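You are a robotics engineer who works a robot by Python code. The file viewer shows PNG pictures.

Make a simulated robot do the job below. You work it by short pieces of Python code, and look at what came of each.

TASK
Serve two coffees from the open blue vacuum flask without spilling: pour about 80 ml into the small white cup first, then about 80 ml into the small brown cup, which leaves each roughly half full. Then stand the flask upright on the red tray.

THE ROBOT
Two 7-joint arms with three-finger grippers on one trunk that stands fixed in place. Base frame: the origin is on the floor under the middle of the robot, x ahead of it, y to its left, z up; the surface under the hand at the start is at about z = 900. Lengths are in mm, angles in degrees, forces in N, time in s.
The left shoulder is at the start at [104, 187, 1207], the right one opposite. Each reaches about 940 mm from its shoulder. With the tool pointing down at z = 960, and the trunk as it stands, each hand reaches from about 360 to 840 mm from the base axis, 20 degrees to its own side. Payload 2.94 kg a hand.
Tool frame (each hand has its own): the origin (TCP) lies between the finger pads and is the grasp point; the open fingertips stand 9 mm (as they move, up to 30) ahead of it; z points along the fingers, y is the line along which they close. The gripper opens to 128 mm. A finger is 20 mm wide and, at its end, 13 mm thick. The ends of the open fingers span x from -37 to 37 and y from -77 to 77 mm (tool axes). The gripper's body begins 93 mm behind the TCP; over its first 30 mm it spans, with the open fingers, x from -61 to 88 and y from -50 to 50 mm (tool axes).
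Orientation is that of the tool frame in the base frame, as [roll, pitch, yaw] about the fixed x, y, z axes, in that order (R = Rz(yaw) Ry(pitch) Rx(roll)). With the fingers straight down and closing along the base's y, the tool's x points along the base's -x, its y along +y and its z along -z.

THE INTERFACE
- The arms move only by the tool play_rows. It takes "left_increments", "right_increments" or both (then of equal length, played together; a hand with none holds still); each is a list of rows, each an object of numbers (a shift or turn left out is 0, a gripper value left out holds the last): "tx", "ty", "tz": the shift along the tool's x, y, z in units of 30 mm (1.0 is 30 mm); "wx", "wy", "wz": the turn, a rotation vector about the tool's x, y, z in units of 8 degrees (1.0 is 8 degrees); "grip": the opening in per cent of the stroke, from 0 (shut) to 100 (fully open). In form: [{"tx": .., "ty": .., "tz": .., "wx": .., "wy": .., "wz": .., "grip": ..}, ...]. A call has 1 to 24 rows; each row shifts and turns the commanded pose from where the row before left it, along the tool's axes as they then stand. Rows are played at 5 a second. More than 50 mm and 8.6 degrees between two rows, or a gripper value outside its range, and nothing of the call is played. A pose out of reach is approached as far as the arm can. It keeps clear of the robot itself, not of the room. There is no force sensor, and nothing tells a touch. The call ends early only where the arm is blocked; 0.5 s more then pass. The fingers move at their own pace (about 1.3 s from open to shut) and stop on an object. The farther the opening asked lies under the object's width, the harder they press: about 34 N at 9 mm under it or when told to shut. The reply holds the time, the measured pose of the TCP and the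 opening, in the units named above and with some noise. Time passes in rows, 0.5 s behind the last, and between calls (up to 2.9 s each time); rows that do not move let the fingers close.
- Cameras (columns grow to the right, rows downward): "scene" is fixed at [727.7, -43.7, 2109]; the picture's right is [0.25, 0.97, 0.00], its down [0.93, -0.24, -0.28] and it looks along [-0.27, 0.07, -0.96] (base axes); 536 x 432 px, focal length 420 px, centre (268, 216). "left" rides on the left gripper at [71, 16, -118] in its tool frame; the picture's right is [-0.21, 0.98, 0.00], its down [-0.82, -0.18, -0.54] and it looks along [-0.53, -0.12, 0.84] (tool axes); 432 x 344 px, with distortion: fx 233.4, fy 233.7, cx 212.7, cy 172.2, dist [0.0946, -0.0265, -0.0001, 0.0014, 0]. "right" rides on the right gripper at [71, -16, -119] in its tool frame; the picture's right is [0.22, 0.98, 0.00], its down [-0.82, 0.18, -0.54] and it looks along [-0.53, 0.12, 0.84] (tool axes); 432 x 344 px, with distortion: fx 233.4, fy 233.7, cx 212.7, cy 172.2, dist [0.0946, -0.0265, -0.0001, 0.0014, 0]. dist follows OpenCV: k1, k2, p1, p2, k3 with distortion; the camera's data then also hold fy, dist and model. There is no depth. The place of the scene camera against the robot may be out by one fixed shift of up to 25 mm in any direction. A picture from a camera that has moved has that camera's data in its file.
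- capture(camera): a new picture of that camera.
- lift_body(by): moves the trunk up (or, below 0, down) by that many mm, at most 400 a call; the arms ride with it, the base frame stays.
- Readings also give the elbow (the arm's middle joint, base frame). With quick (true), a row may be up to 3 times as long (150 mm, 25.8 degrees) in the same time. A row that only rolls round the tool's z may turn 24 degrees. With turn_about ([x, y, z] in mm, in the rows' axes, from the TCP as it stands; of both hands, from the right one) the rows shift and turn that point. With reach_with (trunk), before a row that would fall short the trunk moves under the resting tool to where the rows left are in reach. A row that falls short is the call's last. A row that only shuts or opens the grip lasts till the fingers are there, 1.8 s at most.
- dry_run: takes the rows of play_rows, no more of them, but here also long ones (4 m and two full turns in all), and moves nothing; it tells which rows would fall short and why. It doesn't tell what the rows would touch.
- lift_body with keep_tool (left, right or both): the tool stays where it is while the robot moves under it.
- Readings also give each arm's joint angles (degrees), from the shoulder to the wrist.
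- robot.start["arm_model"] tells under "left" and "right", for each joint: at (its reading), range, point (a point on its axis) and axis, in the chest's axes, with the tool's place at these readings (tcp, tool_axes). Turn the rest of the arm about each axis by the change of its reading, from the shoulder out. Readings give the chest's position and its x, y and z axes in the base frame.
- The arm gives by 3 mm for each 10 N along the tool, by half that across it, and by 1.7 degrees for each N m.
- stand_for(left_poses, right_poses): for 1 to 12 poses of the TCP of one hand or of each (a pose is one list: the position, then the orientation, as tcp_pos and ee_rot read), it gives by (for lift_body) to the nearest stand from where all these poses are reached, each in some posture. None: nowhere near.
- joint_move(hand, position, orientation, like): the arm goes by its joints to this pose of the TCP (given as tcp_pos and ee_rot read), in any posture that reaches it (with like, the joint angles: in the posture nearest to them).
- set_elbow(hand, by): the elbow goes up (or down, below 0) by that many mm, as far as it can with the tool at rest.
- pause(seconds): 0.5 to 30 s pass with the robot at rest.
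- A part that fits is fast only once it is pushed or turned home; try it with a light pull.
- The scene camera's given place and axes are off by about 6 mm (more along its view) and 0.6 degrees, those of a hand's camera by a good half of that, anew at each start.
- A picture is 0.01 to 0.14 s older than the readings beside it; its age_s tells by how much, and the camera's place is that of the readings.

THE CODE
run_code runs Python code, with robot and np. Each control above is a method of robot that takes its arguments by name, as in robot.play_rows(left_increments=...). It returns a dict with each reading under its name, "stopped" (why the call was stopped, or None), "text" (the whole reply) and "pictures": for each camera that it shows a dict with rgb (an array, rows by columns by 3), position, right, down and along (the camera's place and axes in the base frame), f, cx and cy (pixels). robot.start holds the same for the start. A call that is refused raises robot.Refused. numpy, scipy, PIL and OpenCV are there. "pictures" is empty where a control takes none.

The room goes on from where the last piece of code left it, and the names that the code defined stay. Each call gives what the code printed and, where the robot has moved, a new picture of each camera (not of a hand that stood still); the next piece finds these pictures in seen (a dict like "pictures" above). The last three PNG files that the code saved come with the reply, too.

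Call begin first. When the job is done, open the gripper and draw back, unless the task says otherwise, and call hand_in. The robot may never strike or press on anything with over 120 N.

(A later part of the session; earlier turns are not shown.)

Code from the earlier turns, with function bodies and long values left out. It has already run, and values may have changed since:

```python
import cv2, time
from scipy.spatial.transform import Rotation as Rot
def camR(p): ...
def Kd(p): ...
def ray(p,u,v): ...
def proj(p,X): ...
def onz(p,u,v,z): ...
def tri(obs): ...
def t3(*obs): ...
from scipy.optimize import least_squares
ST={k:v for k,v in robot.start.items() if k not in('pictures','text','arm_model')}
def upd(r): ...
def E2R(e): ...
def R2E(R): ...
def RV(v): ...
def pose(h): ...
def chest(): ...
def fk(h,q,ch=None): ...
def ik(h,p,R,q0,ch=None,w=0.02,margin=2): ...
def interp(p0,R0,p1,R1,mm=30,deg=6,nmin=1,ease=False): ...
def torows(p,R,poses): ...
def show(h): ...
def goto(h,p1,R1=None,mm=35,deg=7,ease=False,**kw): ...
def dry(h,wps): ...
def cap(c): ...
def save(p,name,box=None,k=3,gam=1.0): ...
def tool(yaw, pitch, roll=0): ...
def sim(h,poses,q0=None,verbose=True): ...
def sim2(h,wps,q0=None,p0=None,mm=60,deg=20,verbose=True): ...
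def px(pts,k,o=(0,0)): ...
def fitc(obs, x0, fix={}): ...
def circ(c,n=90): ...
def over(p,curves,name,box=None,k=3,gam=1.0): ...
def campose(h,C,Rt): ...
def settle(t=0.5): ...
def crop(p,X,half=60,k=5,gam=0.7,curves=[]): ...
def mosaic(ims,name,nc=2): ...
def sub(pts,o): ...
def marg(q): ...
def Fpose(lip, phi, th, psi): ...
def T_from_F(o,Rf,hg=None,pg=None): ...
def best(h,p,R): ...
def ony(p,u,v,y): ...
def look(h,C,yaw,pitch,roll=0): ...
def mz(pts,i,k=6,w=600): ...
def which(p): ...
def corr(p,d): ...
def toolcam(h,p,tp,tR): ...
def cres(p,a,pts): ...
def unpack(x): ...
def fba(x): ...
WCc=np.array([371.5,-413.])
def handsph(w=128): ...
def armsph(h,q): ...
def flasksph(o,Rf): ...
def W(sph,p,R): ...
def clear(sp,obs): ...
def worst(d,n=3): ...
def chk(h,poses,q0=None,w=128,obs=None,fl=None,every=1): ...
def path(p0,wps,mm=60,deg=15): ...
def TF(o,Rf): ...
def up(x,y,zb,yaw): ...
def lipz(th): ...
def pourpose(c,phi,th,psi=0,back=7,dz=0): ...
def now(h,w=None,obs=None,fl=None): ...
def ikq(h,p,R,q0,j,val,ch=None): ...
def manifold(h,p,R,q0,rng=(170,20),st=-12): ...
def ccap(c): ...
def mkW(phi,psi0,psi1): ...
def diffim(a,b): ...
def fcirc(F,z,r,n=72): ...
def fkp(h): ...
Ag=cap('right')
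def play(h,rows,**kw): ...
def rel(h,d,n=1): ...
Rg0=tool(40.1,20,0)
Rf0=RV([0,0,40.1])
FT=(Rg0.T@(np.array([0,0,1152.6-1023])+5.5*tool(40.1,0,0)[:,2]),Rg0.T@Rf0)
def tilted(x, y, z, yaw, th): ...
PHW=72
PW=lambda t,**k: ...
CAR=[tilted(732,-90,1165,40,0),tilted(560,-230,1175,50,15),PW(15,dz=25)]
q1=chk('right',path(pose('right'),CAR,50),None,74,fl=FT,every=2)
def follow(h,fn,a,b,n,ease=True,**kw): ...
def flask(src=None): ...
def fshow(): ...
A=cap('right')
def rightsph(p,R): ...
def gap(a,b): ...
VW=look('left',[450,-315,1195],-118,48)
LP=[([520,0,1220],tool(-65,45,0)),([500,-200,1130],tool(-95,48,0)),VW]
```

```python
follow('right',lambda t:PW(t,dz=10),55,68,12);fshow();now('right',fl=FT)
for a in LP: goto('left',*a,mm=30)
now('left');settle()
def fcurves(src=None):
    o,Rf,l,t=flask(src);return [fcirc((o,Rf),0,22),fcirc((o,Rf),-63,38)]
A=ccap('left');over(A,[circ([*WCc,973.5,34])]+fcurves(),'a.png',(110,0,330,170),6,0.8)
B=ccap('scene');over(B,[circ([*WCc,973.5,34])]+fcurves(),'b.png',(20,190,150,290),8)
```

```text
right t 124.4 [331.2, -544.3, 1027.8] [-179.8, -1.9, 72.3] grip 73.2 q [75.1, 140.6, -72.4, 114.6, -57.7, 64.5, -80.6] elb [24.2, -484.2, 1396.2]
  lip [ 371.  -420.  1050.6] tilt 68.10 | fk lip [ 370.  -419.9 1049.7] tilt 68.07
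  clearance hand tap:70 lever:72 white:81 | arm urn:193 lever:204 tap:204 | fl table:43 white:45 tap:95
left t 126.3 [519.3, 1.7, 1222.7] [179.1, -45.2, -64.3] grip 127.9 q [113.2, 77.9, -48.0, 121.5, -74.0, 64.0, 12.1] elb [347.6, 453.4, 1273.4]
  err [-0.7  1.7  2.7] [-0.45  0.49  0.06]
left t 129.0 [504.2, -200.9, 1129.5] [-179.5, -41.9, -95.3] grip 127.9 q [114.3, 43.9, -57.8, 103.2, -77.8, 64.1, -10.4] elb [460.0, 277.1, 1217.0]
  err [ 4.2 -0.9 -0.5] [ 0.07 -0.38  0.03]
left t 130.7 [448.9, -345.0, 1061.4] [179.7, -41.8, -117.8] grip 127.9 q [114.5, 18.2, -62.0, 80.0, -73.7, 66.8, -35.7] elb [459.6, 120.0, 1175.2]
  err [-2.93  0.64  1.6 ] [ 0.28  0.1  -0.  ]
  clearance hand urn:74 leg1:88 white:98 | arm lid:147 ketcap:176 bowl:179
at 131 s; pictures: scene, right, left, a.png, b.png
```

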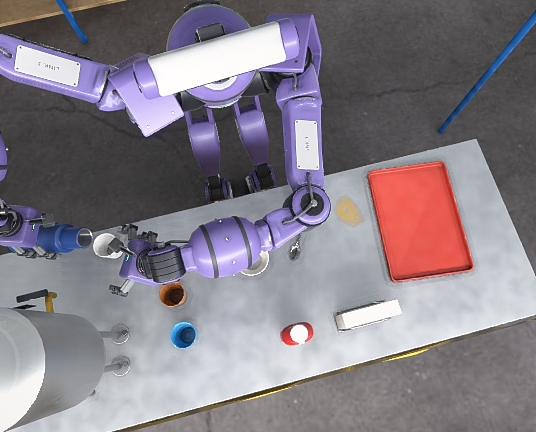

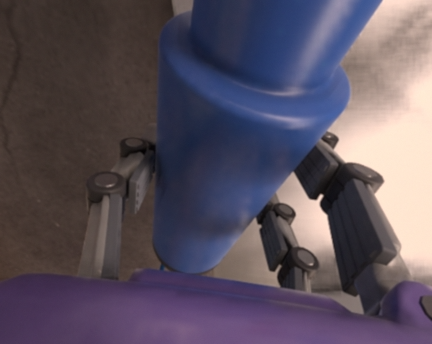

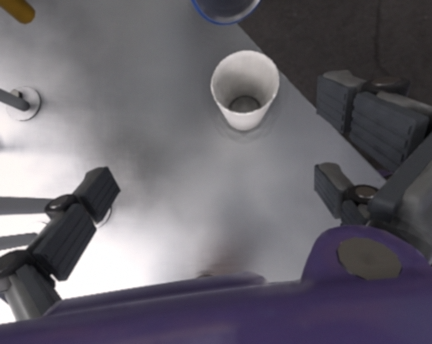

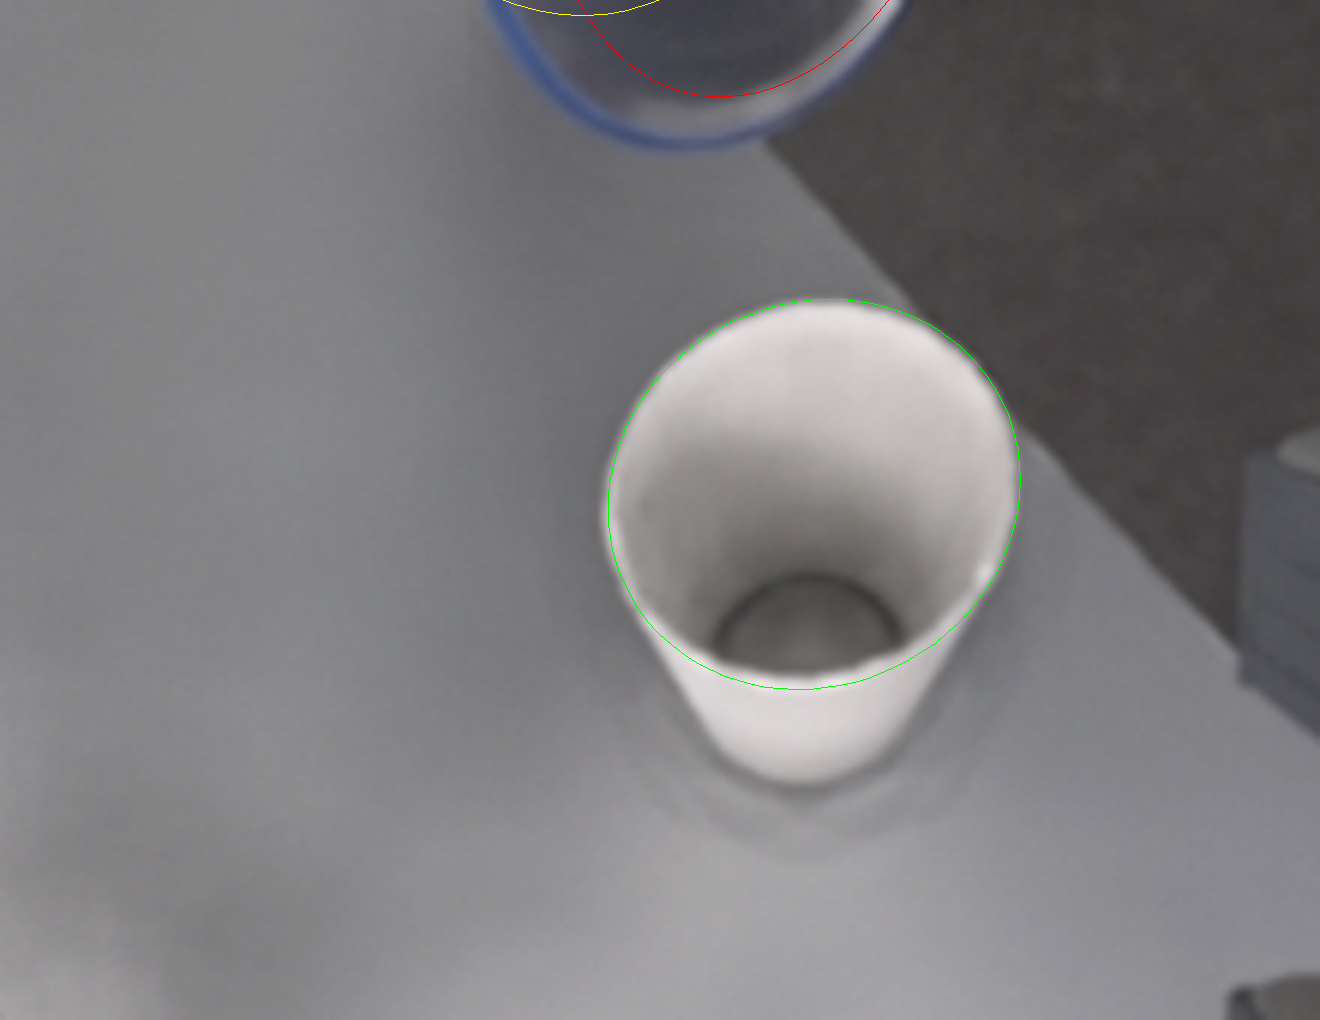

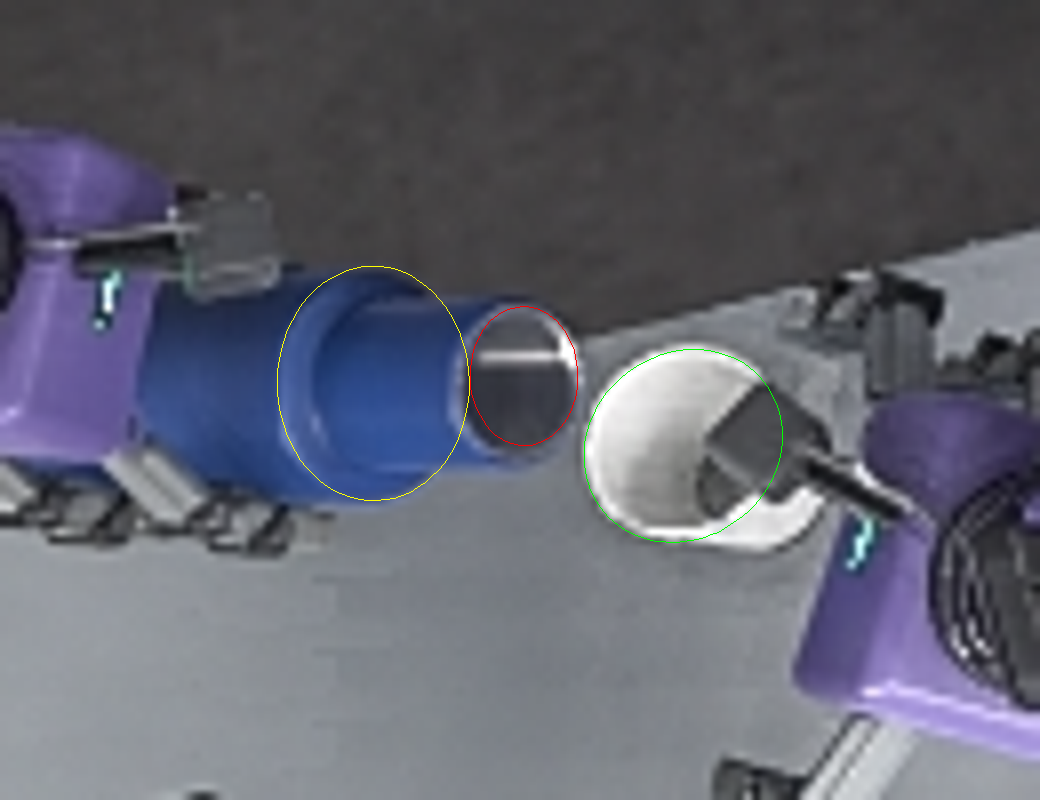

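```python
VW=look('left',[452,-308,1192],-118,39);print(VW[0],[round(gap(W(handsph(128),*VW),rightsph(*PW(t)))) for t in(55,65,72,80,86)])
goto('left',*VW,mm=10,deg=3);now('left')
follow('right',lambda t:PW(t,dz=10-(t-68)*2),68,72,8);fshow();now('right',fl=FT);settle();fshow()
A=ccap('left');over(A,[circ([*WCc,973.5,34])]+fcurves(),'a.png',(150,0,320,170),7,0.7)
B=ccap('scene');over(B,[circ([*WCc,973.5,34])]+fcurves(),'b.png',(50,200,130,280),12)
```

```text
[ 444.05 -357.03 1062.56] [66, 73, 81, 70, 59]
left t 132.4 [445.1, -356.8, 1062.0] [179.4, -51.0, -117.9] grip 127.9 q [109.2, 17.8, -59.0, 80.6, -72.1, 62.2, -39.6] elb [458.2, 126.3, 1140.1]
  err [ 1.05  0.23 -0.56] [ 0.18  0.33 -0.37]
  clearance hand urn:68 leg1:86 white:86 | arm lid:114 bowl:153 ketcap:159
right t 134.3 [328.4, -546.1, 1011.8] [180.0, 1.8, 71.6] grip 73.2 q [72.4, 139.9, -71.5, 116.7, -62.4, 62.0, -76.0] elb [32.4, -484.7, 1397.9]
  lip [ 370.  -421.1 1026.2] tilt 71.80 | fk lip [ 370.1 -423.5 1026.7] tilt 71.87
  clearance hand tap:71 lever:73 white:78 | arm urn:189 tap:193 lever:194 | fl white:31 table:34 tap:97
  lip [ 370.  -421.  1026.4] tilt 71.80 | fk lip [ 370.  -422.3 1026.7] tilt 71.76
at 135 s; pictures: scene, right, left, a.png, b.png
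```

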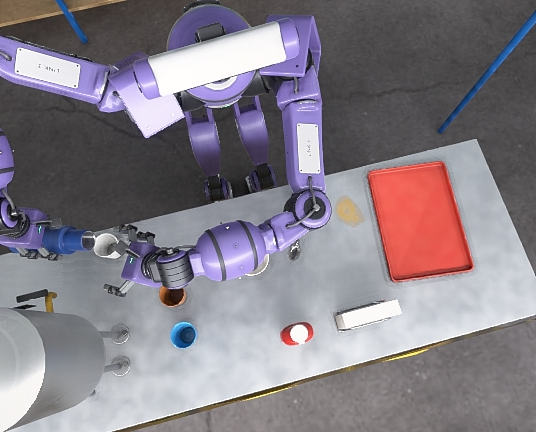

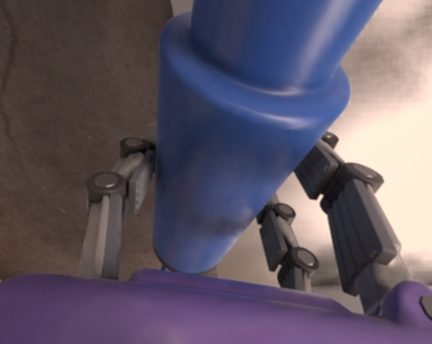

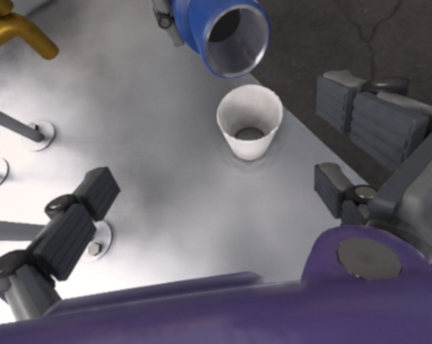

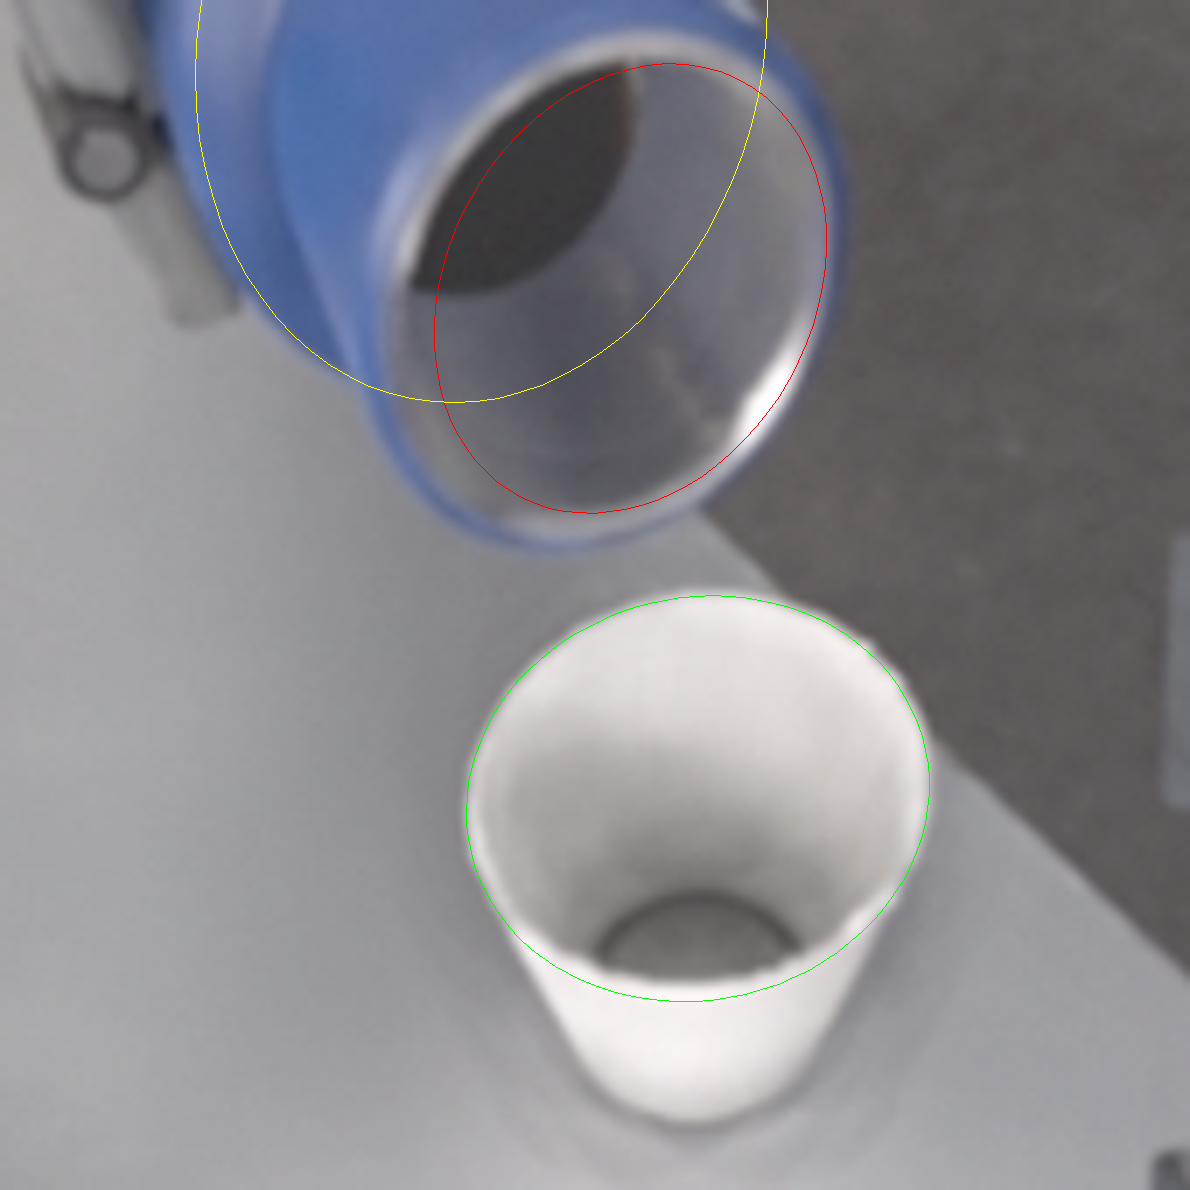

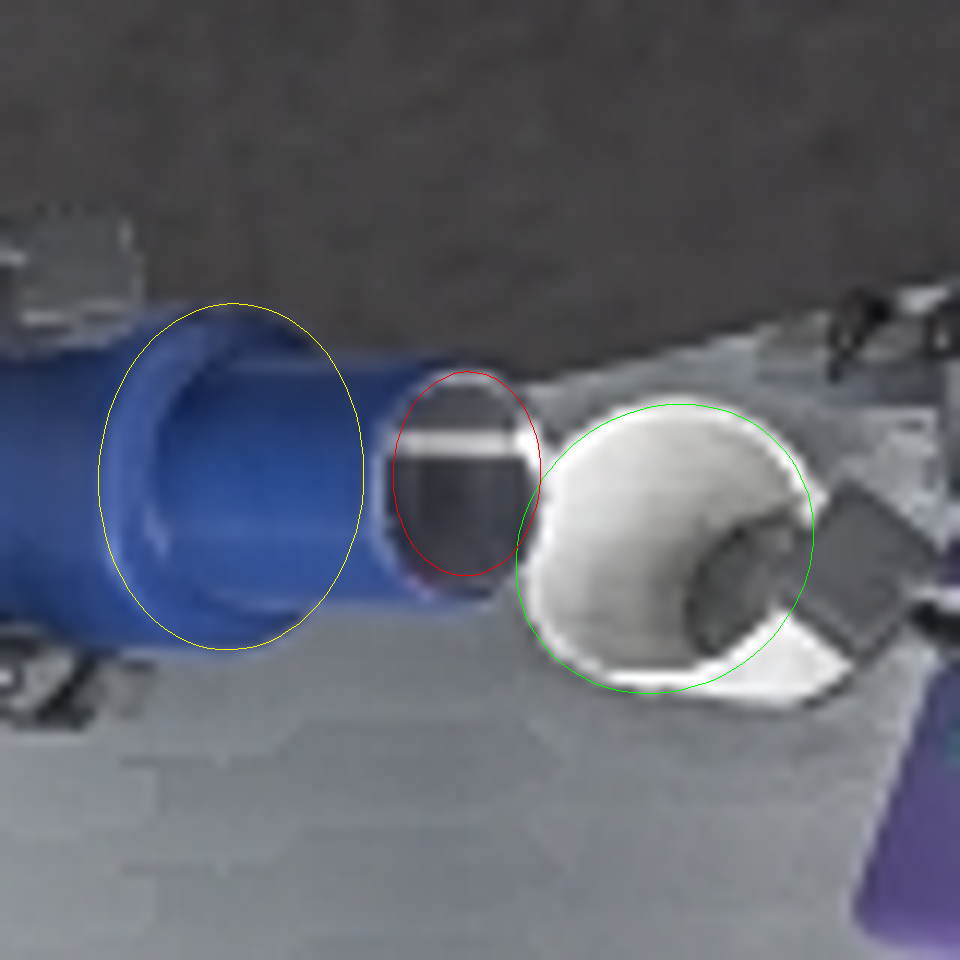

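```python
def curveres(p,C,pts):
    uv=proj(p,C);out=[]
    for q in pts:
        d=np.linalg.norm(uv-q,axis=1);i=min(d.argmin(),len(C)-2);t=uv[i+1]-uv[i];t/=np.linalg.norm(t)
        out.append(t[0]*(q[1]-uv[i][1])-t[1]*(q[0]-uv[i][0]))
    return np.array(out)
o,Rf,l,t=flask()
pa=px([(413,280),(470,168),(550,95),(630,62),(700,62),(812,280),(775,365),(740,425),(590,508)],7,(150,0))
pb=px([(385,480),(455,590),(465,375),(535,480)],12,(50,200))
s=least_squares(lambda d:np.r_[curveres(A,fcirc((o+d,Rf),0,22,360),pa),curveres(B,fcirc((o+d,Rf),0,22,360),pb)*0.7,d/8],np.zeros(3));print('mouth offset',s.x,s.fun.round(1));dm=s.x
def hitcyl(p,q,o,Rf,r):
    c,d=ray(p,*q);c=Rf.T@(c-o);d=Rf.T@d
    a=d[0]**2+d[1]**2;b=c[0]*d[0]+c[1]*d[1];cc=c[0]**2+c[1]**2-r*r;tt=(-b+np.sqrt(b*b-a*cc))/a;X=c+tt*d
    return X,(Rf@X+o)
for q in px([(415,290),(480,292),(550,262),(600,215),(630,150),(632,80)],7,(150,0)):
    X,Wp=hitcyl(A,q,o+dm,Rf,22);print(X.round(1),'below lip',round((l+dm)[2]-Wp[2],1))
def prof(rb=26.7,zn=-55,zs=-63,zb=-238):
    z=np.linspace(zb,0,477);return z,np.interp(z,[zb,zs,zn,0],[rb,rb,22,22])
def vol(th,h,pr=None):
    # volume (ml) under a level h mm above the lip at tilt th
    z,r=pr or prof();t=np.radians(th)
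    x0=(22*np.sin(t)+z*np.cos(t)-h)/np.sin(t)   # liquid where x> x0
    u=np.clip(x0/r,-1,1);Aa=r*r*(np.arccos(u)-u*np.sqrt(1-u*u));return np.trapezoid(Aa,z)/1000 if hasattr(np,'trapezoid') else np.trapz(Aa,z)/1000
print('V0',np.pi*26.7**2*(1048-914.6)/1000)
for h in(-6,-8,-10,-12): print(h,vol(71.8,h))
for th_ in range(74,90): print(th_,round(vol(th_,0)),round(vol(th_,3)),round(vol(th_,6)))
```

```text
mouth offset [ 1.59 -0.8   0.99] [ 1.1 -0.3 -0.7 -0.3  0.6  0.7 -0.6 -0.  -0.3  0.2  0.5  0.2 -0.   0.2 -0.1  0.1]
[ 17.1 -13.9 -56.8] below lip 13.0
[ 21.4  -4.9 -58.9] below lip 17.9
[ 21.3   5.5 -59.1] below lip 17.8
[ 17.6  13.2 -58.2] below lip 14.0
[ 11.8  18.6 -58.9] below lip 8.7
[  6.1  21.1 -63.6] below lip 4.7
V0 298.76397224147144
-6 331.6859220435572
-8 319.02736224083736
-10 306.2256735761539
-12 293.27183795718565
74 348 368 388
75 336 358 379
76 322 346 369
77 307 333 357
78 289 317 343
79 268 298 327
80 244 276 308
81 220 253 285
82 195 228 261
83 169 202 236
84 144 177 211
85 120 151 185
86 96 126 159
87 73 102 134
88 52 79 109
89 33 58 86
at 135 s; pictures: none, as the robot has not moved
```

```python
FT=(FT[0]+pose('right')[1].T@dm,FT[1])
ims=[]
def shot(box=(170,0,310,170),k=4,gam=0.7,curves=[]):
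    A=ccap('left');return A,over(A,curves,None,box,k,gam)
cur=72
for t in(73.5,75):
    follow('right',PW,cur,t,5);cur=t;settle(1.0);fshow();A,im=shot(k=5);ims.append(im)
now('right',fl=FT)
mosaic(ims,'a.png')
```

```text
right t 136.3 [326.5, -545.3, 1006.7] [179.9, 3.3, 71.9] grip 73.2 q [72.8, 139.7, -72.0, 118.5, -65.4, 61.5, -73.4] elb [32.3, -484.6, 1396.7]
  lip [ 369.  -419.  1019.8] tilt 73.30 | fk lip [ 369.3 -419.8 1019.8] tilt 73.46
right t 138.5 [326.5, -544.9, 1005.2] [-179.8, 5.2, 72.3] grip 73.2 q [71.6, 139.0, -70.7, 118.9, -67.4, 61.9, -71.6] elb [35.5, -488.3, 1396.6]
  lip [ 368.4 -419.4 1012.7] tilt 75.30 | fk lip [ 370.2 -420.1 1012.7] tilt 75.32
  clearance hand tap:71 white:76 lever:76 | arm urn:184 tap:186 lever:188 | fl white:25 table:35 tap:100
at 140 s; pictures: scene, right, a.png
```

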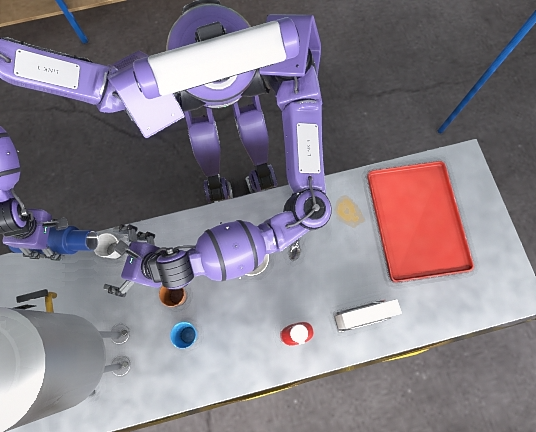

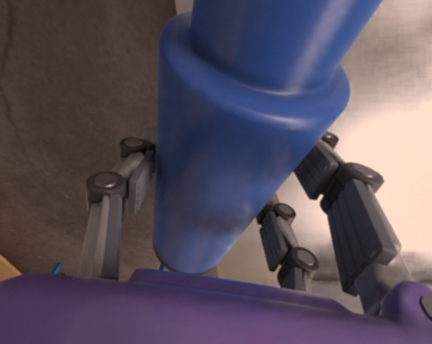

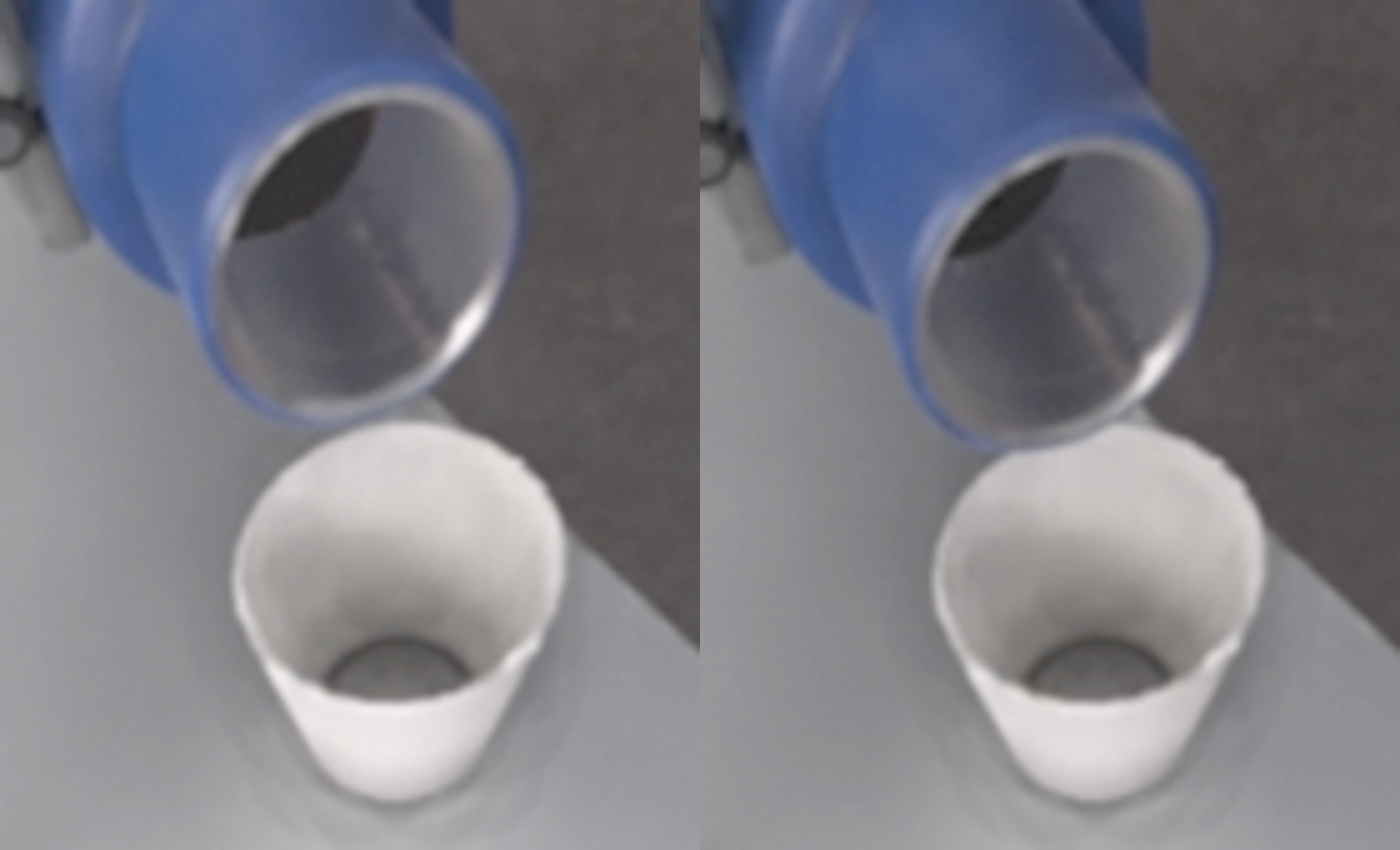

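```python
PF=PW;CUP=WCc;cur=75.
def tiltto(t,n=None,hold=0,then=None):
    # pure relative rows along the pouring path
    global cur
    ts=[];c=cur
    for (tt,nn,hh) in [(t,n,hold)]+(then or []):
        nn=nn or max(1,int(np.ceil(abs(tt-c)/1.0)))
        ts+=[c+(tt-c)*(i+1)/nn for i in range(nn)]+[tt]*hh;c=tt
    r=play('right',torows(*PF(cur),[PF(x) for x in ts]));cur=c;return r
def gray(p): return cv2.cvtColor(p['rgb'],cv2.COLOR_RGB2GRAY).astype(float)
def polymask(p,C,dil=0):
    m=np.zeros(p['rgb'].shape[:2],np.uint8);cv2.fillConvexPoly(m,cv2.convexHull(np.round(proj(p,C)).astype(np.int32)),1)
    if dil: m=cv2.dilate(m,np.ones((2*dil+1,2*dil+1),np.uint8))
    return m>0
def dark(p,ref,thr=0.6):
    o,Rf,l,t=flask();fm=polymask(p,np.r_[fcirc((o,Rf),0,27),fcirc((o,Rf),-55,27)],3)
    g,g0=gray(p),gray(ref);k=np.median(g[180:250,150:280])/np.median(g0[180:250,150:280])
    m=polymask(p,circ([*CUP,973,29]))&~fm
    return int(((g/k<thr*g0)&m).sum())
REF=ccap('left');LOG=[]
for t in np.arange(75.7,80.1,0.7):
    tiltto(t,2);A=ccap('left');A=ccap('left');n=dark(A,REF);LOG.append((ST['time'],t,A));print(ST['time'],round(t,1),n,end='');fshow()
    if n>8: break
tiltto(cur-2.5,2);settle();A=ccap('left');LOG.append((ST['time'],cur,A));fshow()
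mosaic([over(x[2],[],None,(185,15,305,170),4,0.7) for x in LOG[-6:]],'a.png',3)
```

```text
140.5 75.7 0  lip [ 369.1 -418.6 1007. ] tilt 76.10 | fk lip [ 370.  -418.8 1007.5] tilt 76.13
141.8 76.4 0  lip [ 370.7 -420.2 1005. ] tilt 76.80 | fk lip [ 370.8 -419.6 1005. ] tilt 76.82
143.2 77.1 0  lip [ 370.2 -419.2 1002.4] tilt 77.50 | fk lip [ 370.1 -419.2 1001.5] tilt 77.52
144.5 77.8 0  lip [ 370.6 -419.7  998.8] tilt 78.20 | fk lip [ 370.4 -419.1  998.7] tilt 78.12
146.0 78.5 0  lip [ 370.5 -421.   995. ] tilt 78.70 | fk lip [ 369.9 -419.6  994.9] tilt 78.72
147.6 79.2 0  lip [ 368.5 -421.3  996.1] tilt 79.60 | fk lip [ 369.2 -420.1  995.3] tilt 79.71
149.2 79.9 0  lip [ 368.  -421.3  995.5] tilt 80.20 | fk lip [ 368.3 -421.1  995.7] tilt 80.31
  lip [ 368.8 -421.  1001.5] tilt 77.80 | fk lip [ 368.8 -420.5 1000.8] tilt 77.79
at 152 s; pictures: scene, right, a.png
```

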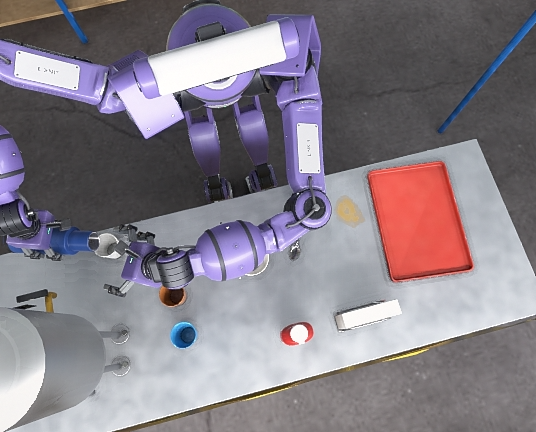

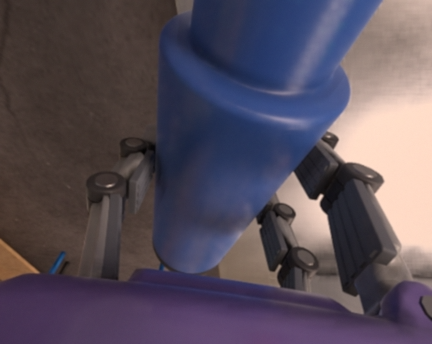

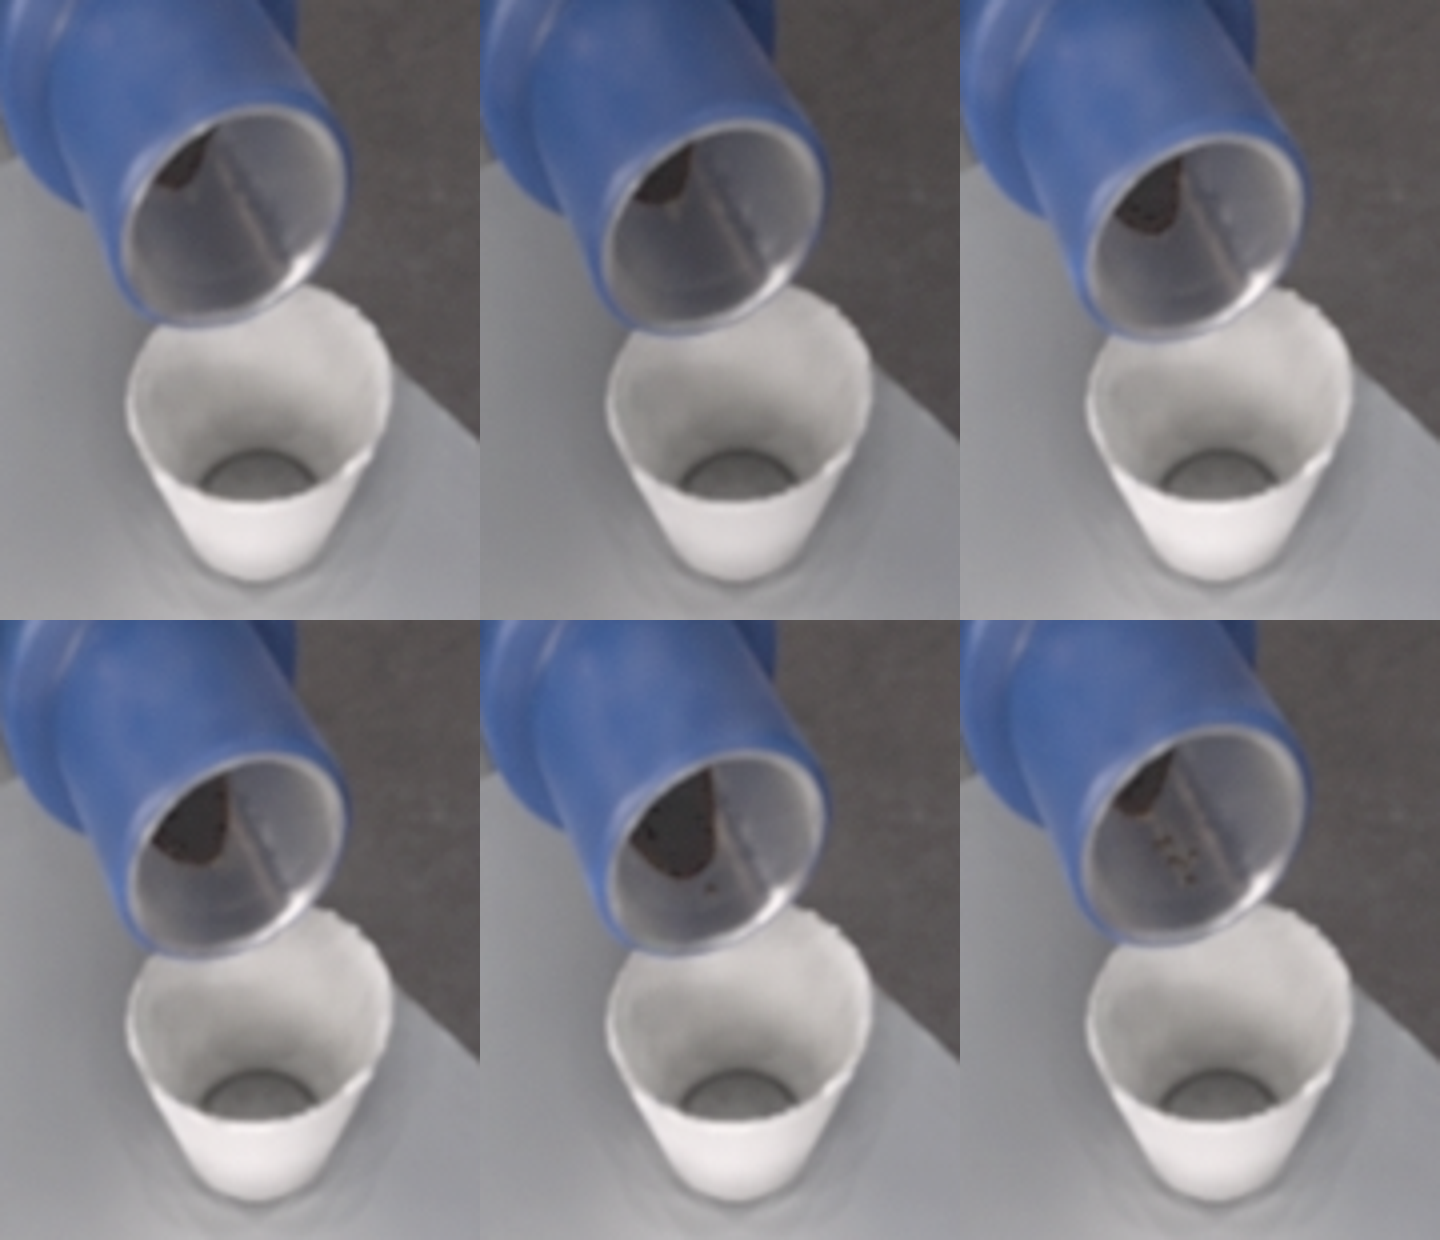

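```python
dW=np.array([np.cos(np.radians(PHW)),np.sin(np.radians(PHW)),0])
rel('right',4.5*dW+[0,0,0.5],2);fshow()
LOG=[]
def snap():
    A=ccap('left');LOG.append((ST['time'],cur,A));print(ST['time'],round(cur,1),dark(A,REF),end='');fshow();return A
tiltto(81.5,5);snap()
tiltto(83.3,2);snap();snap();snap()
tiltto(79,3);snap();settle(1.0);snap()
mosaic([over(x[2],[],None,(185,25,305,180),4,0.7) for x in LOG[-6:]],'a.png',3)
```

```text
lip [ 371.4 -416.  1002.2] tilt 77.90 | fk lip [ 371.2 -415.7 1002.2] tilt 77.81
154.0 81.5 19  lip [ 369.2 -416.2  996.6] tilt 81.80 | fk lip [ 370.6 -415.2  996.4] tilt 81.85
155.5 83.3 455  lip [ 370.2 -416.7  997.1] tilt 83.90 | fk lip [ 370.7 -416.2  997.3] tilt 83.76
155.5 83.3 484  lip [ 370.2 -416.7  997.1] tilt 83.90 | fk lip [ 370.7 -416.2  997.3] tilt 83.76
155.5 83.3 512  lip [ 370.2 -416.7  997.1] tilt 83.90 | fk lip [ 370.7 -416.2  997.3] tilt 83.76
158.1 79 540  lip [ 371.5 -416.5  996.2] tilt 79.30 | fk lip [ 370.9 -415.5  996.7] tilt 79.30
159.9 79 565  lip [ 371.5 -416.4  996.1] tilt 79.40 | fk lip [ 371.  -415.9  996.7] tilt 79.38
at 160 s; pictures: scene, right, a.png
```

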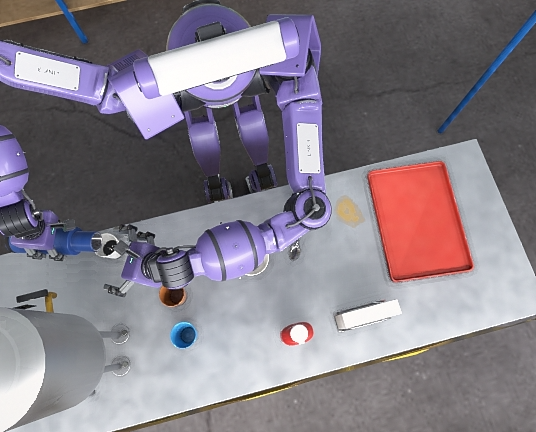

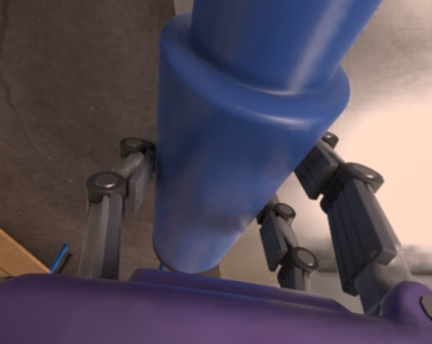

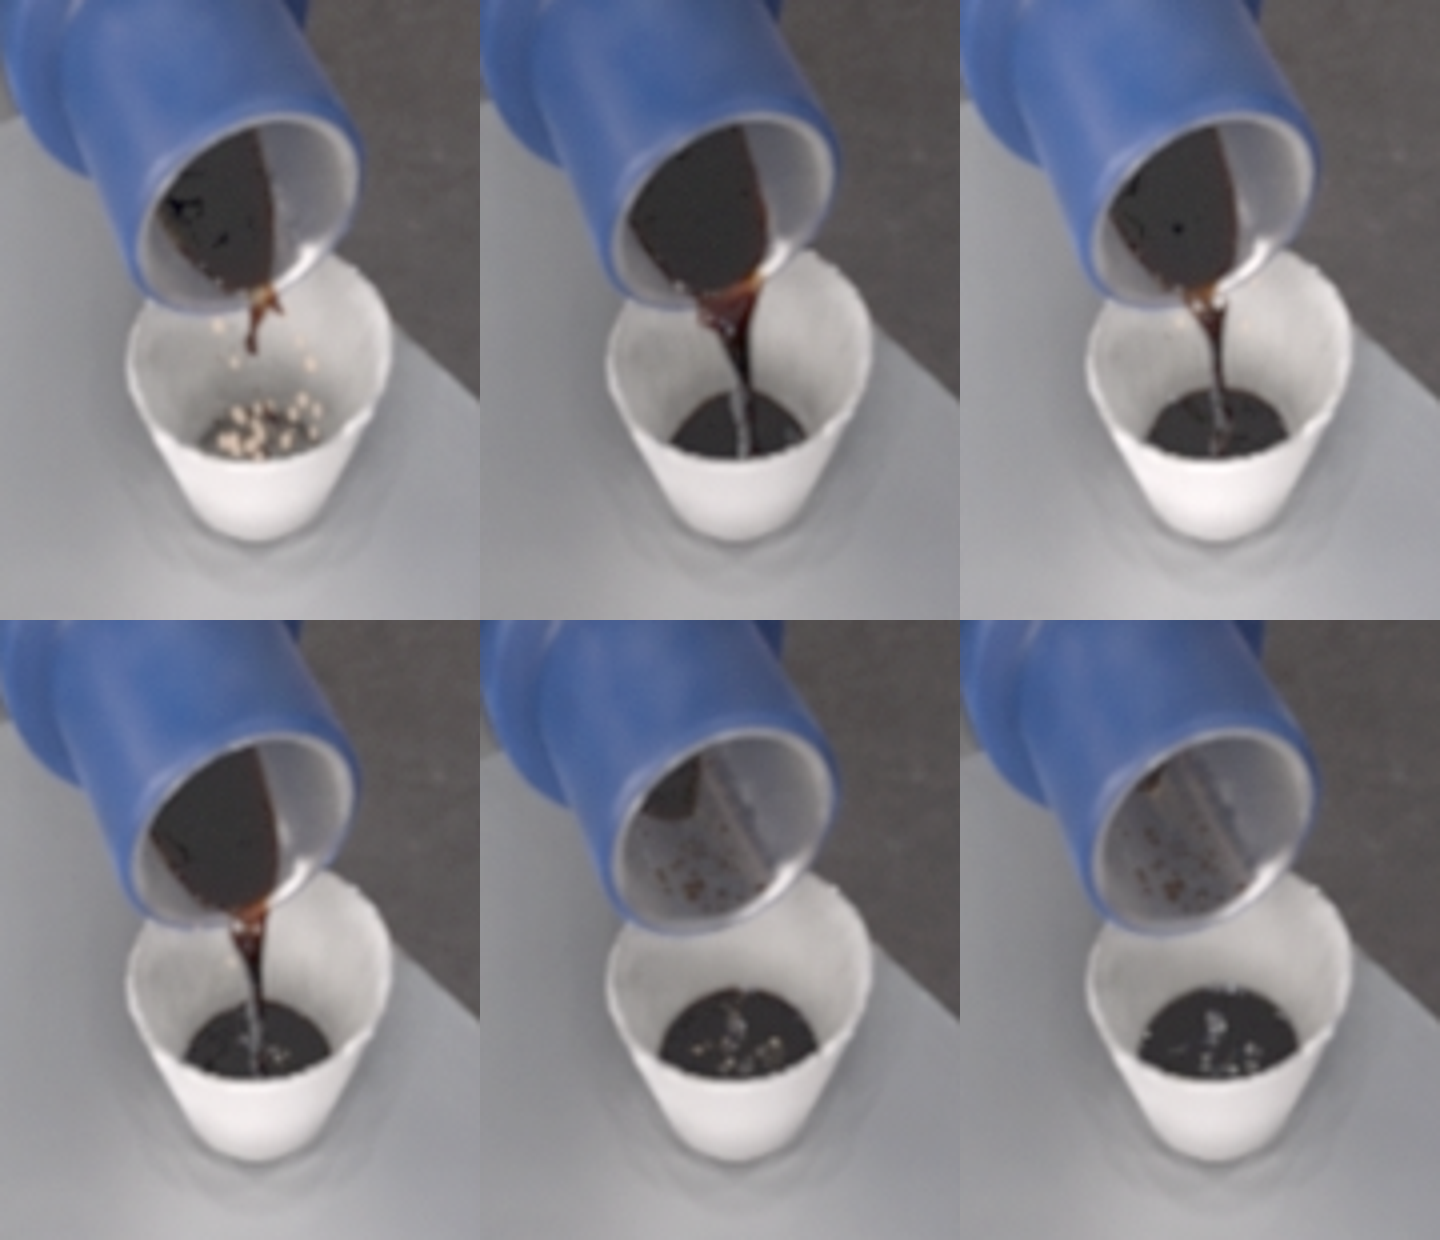

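```python
from scipy.ndimage import map_coordinates, gaussian_filter1d
def avgcap(c,n=3):
    ps=[ccap(c) for i in range(n)];q=dict(ps[0]);q['rgb']=np.mean([p['rgb'] for p in ps],0).round().astype(np.uint8)
    for k in('position','right','down','along'): q[k]=np.mean([p[k] for p in ps],0)
    return q
def rin(z,r0=21.5): return r0+(31.3-r0)*(z-903.5)/70
def cupvol(z,r0=21.5):
    r=rin(z,r0);return np.pi*(z-903.5)/3*(r0*r0+r0*r+r*r)/1000
def rimfit(p,c,sign=-1,chan=None,skip=None,R0=34.1):
    # outer rim edge on the sides/far part; returns picture-local centre
    g=gray(p) if chan is None else chan;az=np.arctan2(*(c-p['position'][:2])[::-1]);pts=[]
    o,Rf,l,t=flask();fm=polymask(p,np.r_[fcirc((o,Rf),0,27),fcirc((o,Rf),-55,27),fcirc((o,Rf),-63,38)],4)
    for a in az+np.radians(np.arange(-105,106,7)):
        rr=np.linspace(R0-4,R0+4,41);uv=proj(p,np.c_[c[0]+rr*np.cos(a),c[1]+rr*np.sin(a),0*rr+973.5])
        if fm[np.round(uv[:,1]).astype(int),np.round(uv[:,0]).astype(int)].any(): continue
        v=map_coordinates(g,[uv[:,1],uv[:,0]],order=3);d=sign*np.gradient(gaussian_filter1d(v,2));i=d.argmax()
        if 2<i<38 and d[i]>0.4: pts.append(uv[i])
    s=least_squares(lambda x:np.r_[cres(p,[x[0],x[1],973.5,x[2]],pts),(x[2]-R0)*2],[*c,R0],loss='soft_l1',f_scale=0.4)
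    return s.x,len(pts)
def level(p,c,zr=(906,970),span=55,chan=None):
    g=gray(p) if chan is None else chan;az=np.arctan2(*(c-p['position'][:2])[::-1]);pts=[];zs=[]
    o,Rf,l,t=flask();fm=polymask(p,np.r_[fcirc((o,Rf),0,27),fcirc((o,Rf),-55,27)],2)
    om=polymask(p,circ([*c,973.5,29]))&~fm
    for a in az+np.radians(np.arange(-span,span+1,5)):
        z=np.arange(zr[0],zr[1],0.25);r=rin(z);uv=proj(p,np.c_[c[0]+r*np.cos(a),c[1]+r*np.sin(a),z])
        ok=om[np.round(uv[:,1]).astype(int),np.round(uv[:,0]).astype(int)]
        v=map_coordinates(g,[uv[:,1],uv[:,0]],order=3);d=np.gradient(gaussian_filter1d(v,3))*ok;i=d.argmax()
        if 3<i<len(z)-4 and ok[i-3] and ok[i+3]: pts.append(uv[i]);zs.append(z[i])
    return np.median(zs),np.array(zs),pts
A=avgcap('left');c,n=rimfit(A,WCc);print(c,n)
z,zs,pts=level(A,c[:2],span=80);print(z,zs,[round(cupvol(z,r0),1) for r0 in(20.3,21.5,22.5)])
print(fitc([(A,pts)],[*c[:2],z,rin(z)],{0:c[0],1:c[1]}))
over(A,[circ([*c[:2],973.5,c[2]]),circ([*c[:2],z,rin(z)]),circ([*c[:2],946.5,rin(946.5)])],'a.png',(200,70,300,170),10,0.7)
print([(z,round(cupvol(z),1)) for z in(930,935,940,945,946,947,950,973.5)])
```

```text
[ 370.64 -413.84   34.17] 14
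924.5 [927.   926.   925.25 924.75 923.   926.25 925.25 924.75 924.75 925.   924.5  924.5  924.75 921.75 921.25 922.75 922.   923.5  924.5  924.5  924.25 924.25
 924.25 924.25 924.5  924.5  924.75 925.   925.   919.75 922.25 925.25 924.25] [np.float64(31.8), np.float64(34.9), np.float64(37.5)]
(array([ 370.64, -413.84,  922.51,   25.1 ]), 0.56)
[(930, 45.5), (935, 55.8), (940, 66.6), (945, 78.0), (946, 80.4), (947, 82.8), (950, 90.0), (973.5, 155.0)]
at 160 s; pictures: a.png
```

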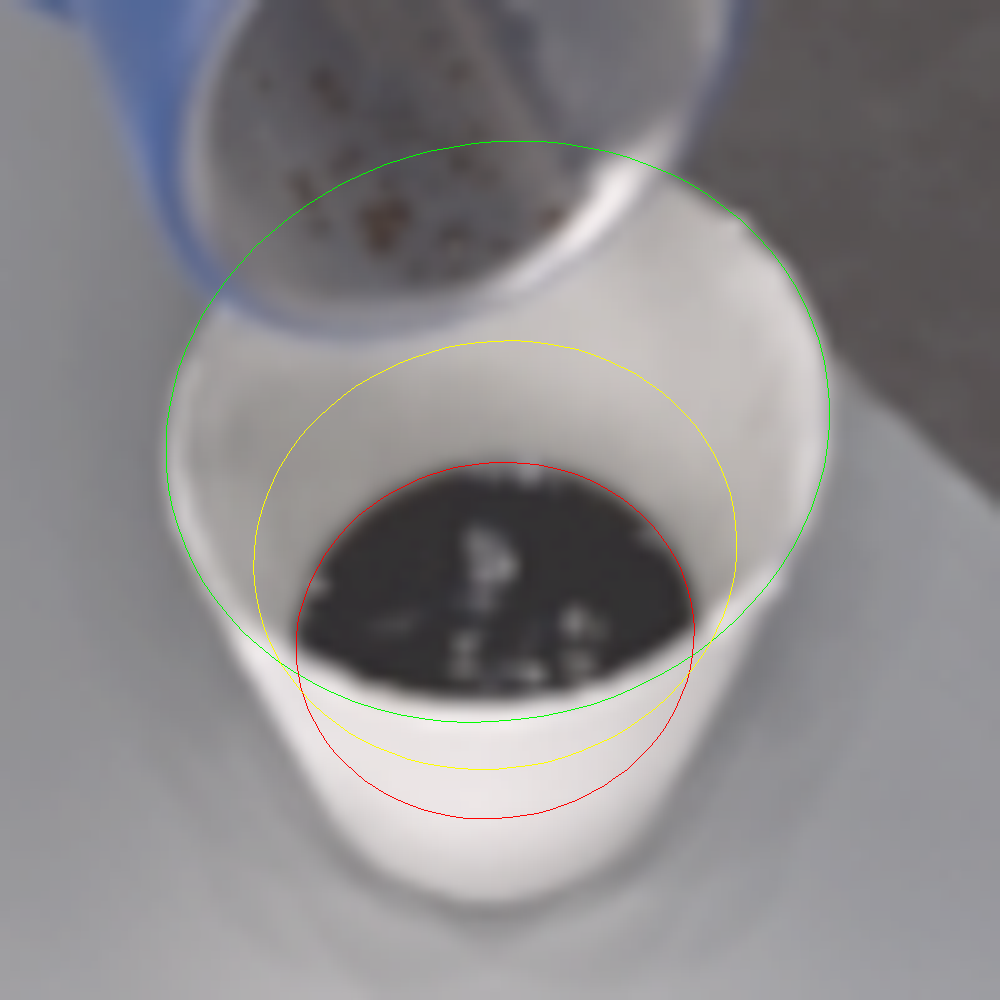

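```python
CL=c[:2].copy();LOG=[]
def snap(chanf=None):
    A=ccap('left');z,zs,pts=level(A,CL,span=80,chan=None if chanf is None else chanf(A));LOG.append((ST['time'],cur,A));print(ST['time'],round(cur,1),'z',z,'ml %.0f'%cupvol(z),end='');fshow();return cupvol(z)
tiltto(83.0,4);v=snap()
while v<62 and cur<86.6:
    tiltto(cur+0.7,2);v=snap()
tiltto(81,3);snap();settle(1.0);snap()
mosaic([over(x[2],[],None,(185,25,305,180),4,0.7) for x in LOG[-6:]],'a.png',3)
```

```text
160.9 83.0 z 924.5 ml 35  lip [ 370.  -416.5  997.6] tilt 83.30 | fk lip [ 371.1 -415.5  996.8] tilt 83.37
162.7 83.7 z 930.25 ml 46  lip [ 370.4 -414.9  996.9] tilt 84.30 | fk lip [ 370.6 -415.1  995.9] tilt 84.30
164.8 84.4 z 939.5 ml 65  lip [ 370.3 -415.9  998.8] tilt 84.60 | fk lip [ 371.1 -415.8  998.1] tilt 84.62
167.0 81 z 942.5 ml 72  lip [ 371.1 -415.4  996.2] tilt 81.60 | fk lip [ 371.4 -415.1  995.7] tilt 81.61
168.9 81 z 943.0 ml 73  lip [ 370.9 -414.8  996.2] tilt 81.50 | fk lip [ 371.2 -414.9  996.2] tilt 81.39
at 169 s; pictures: scene, right, a.png
```

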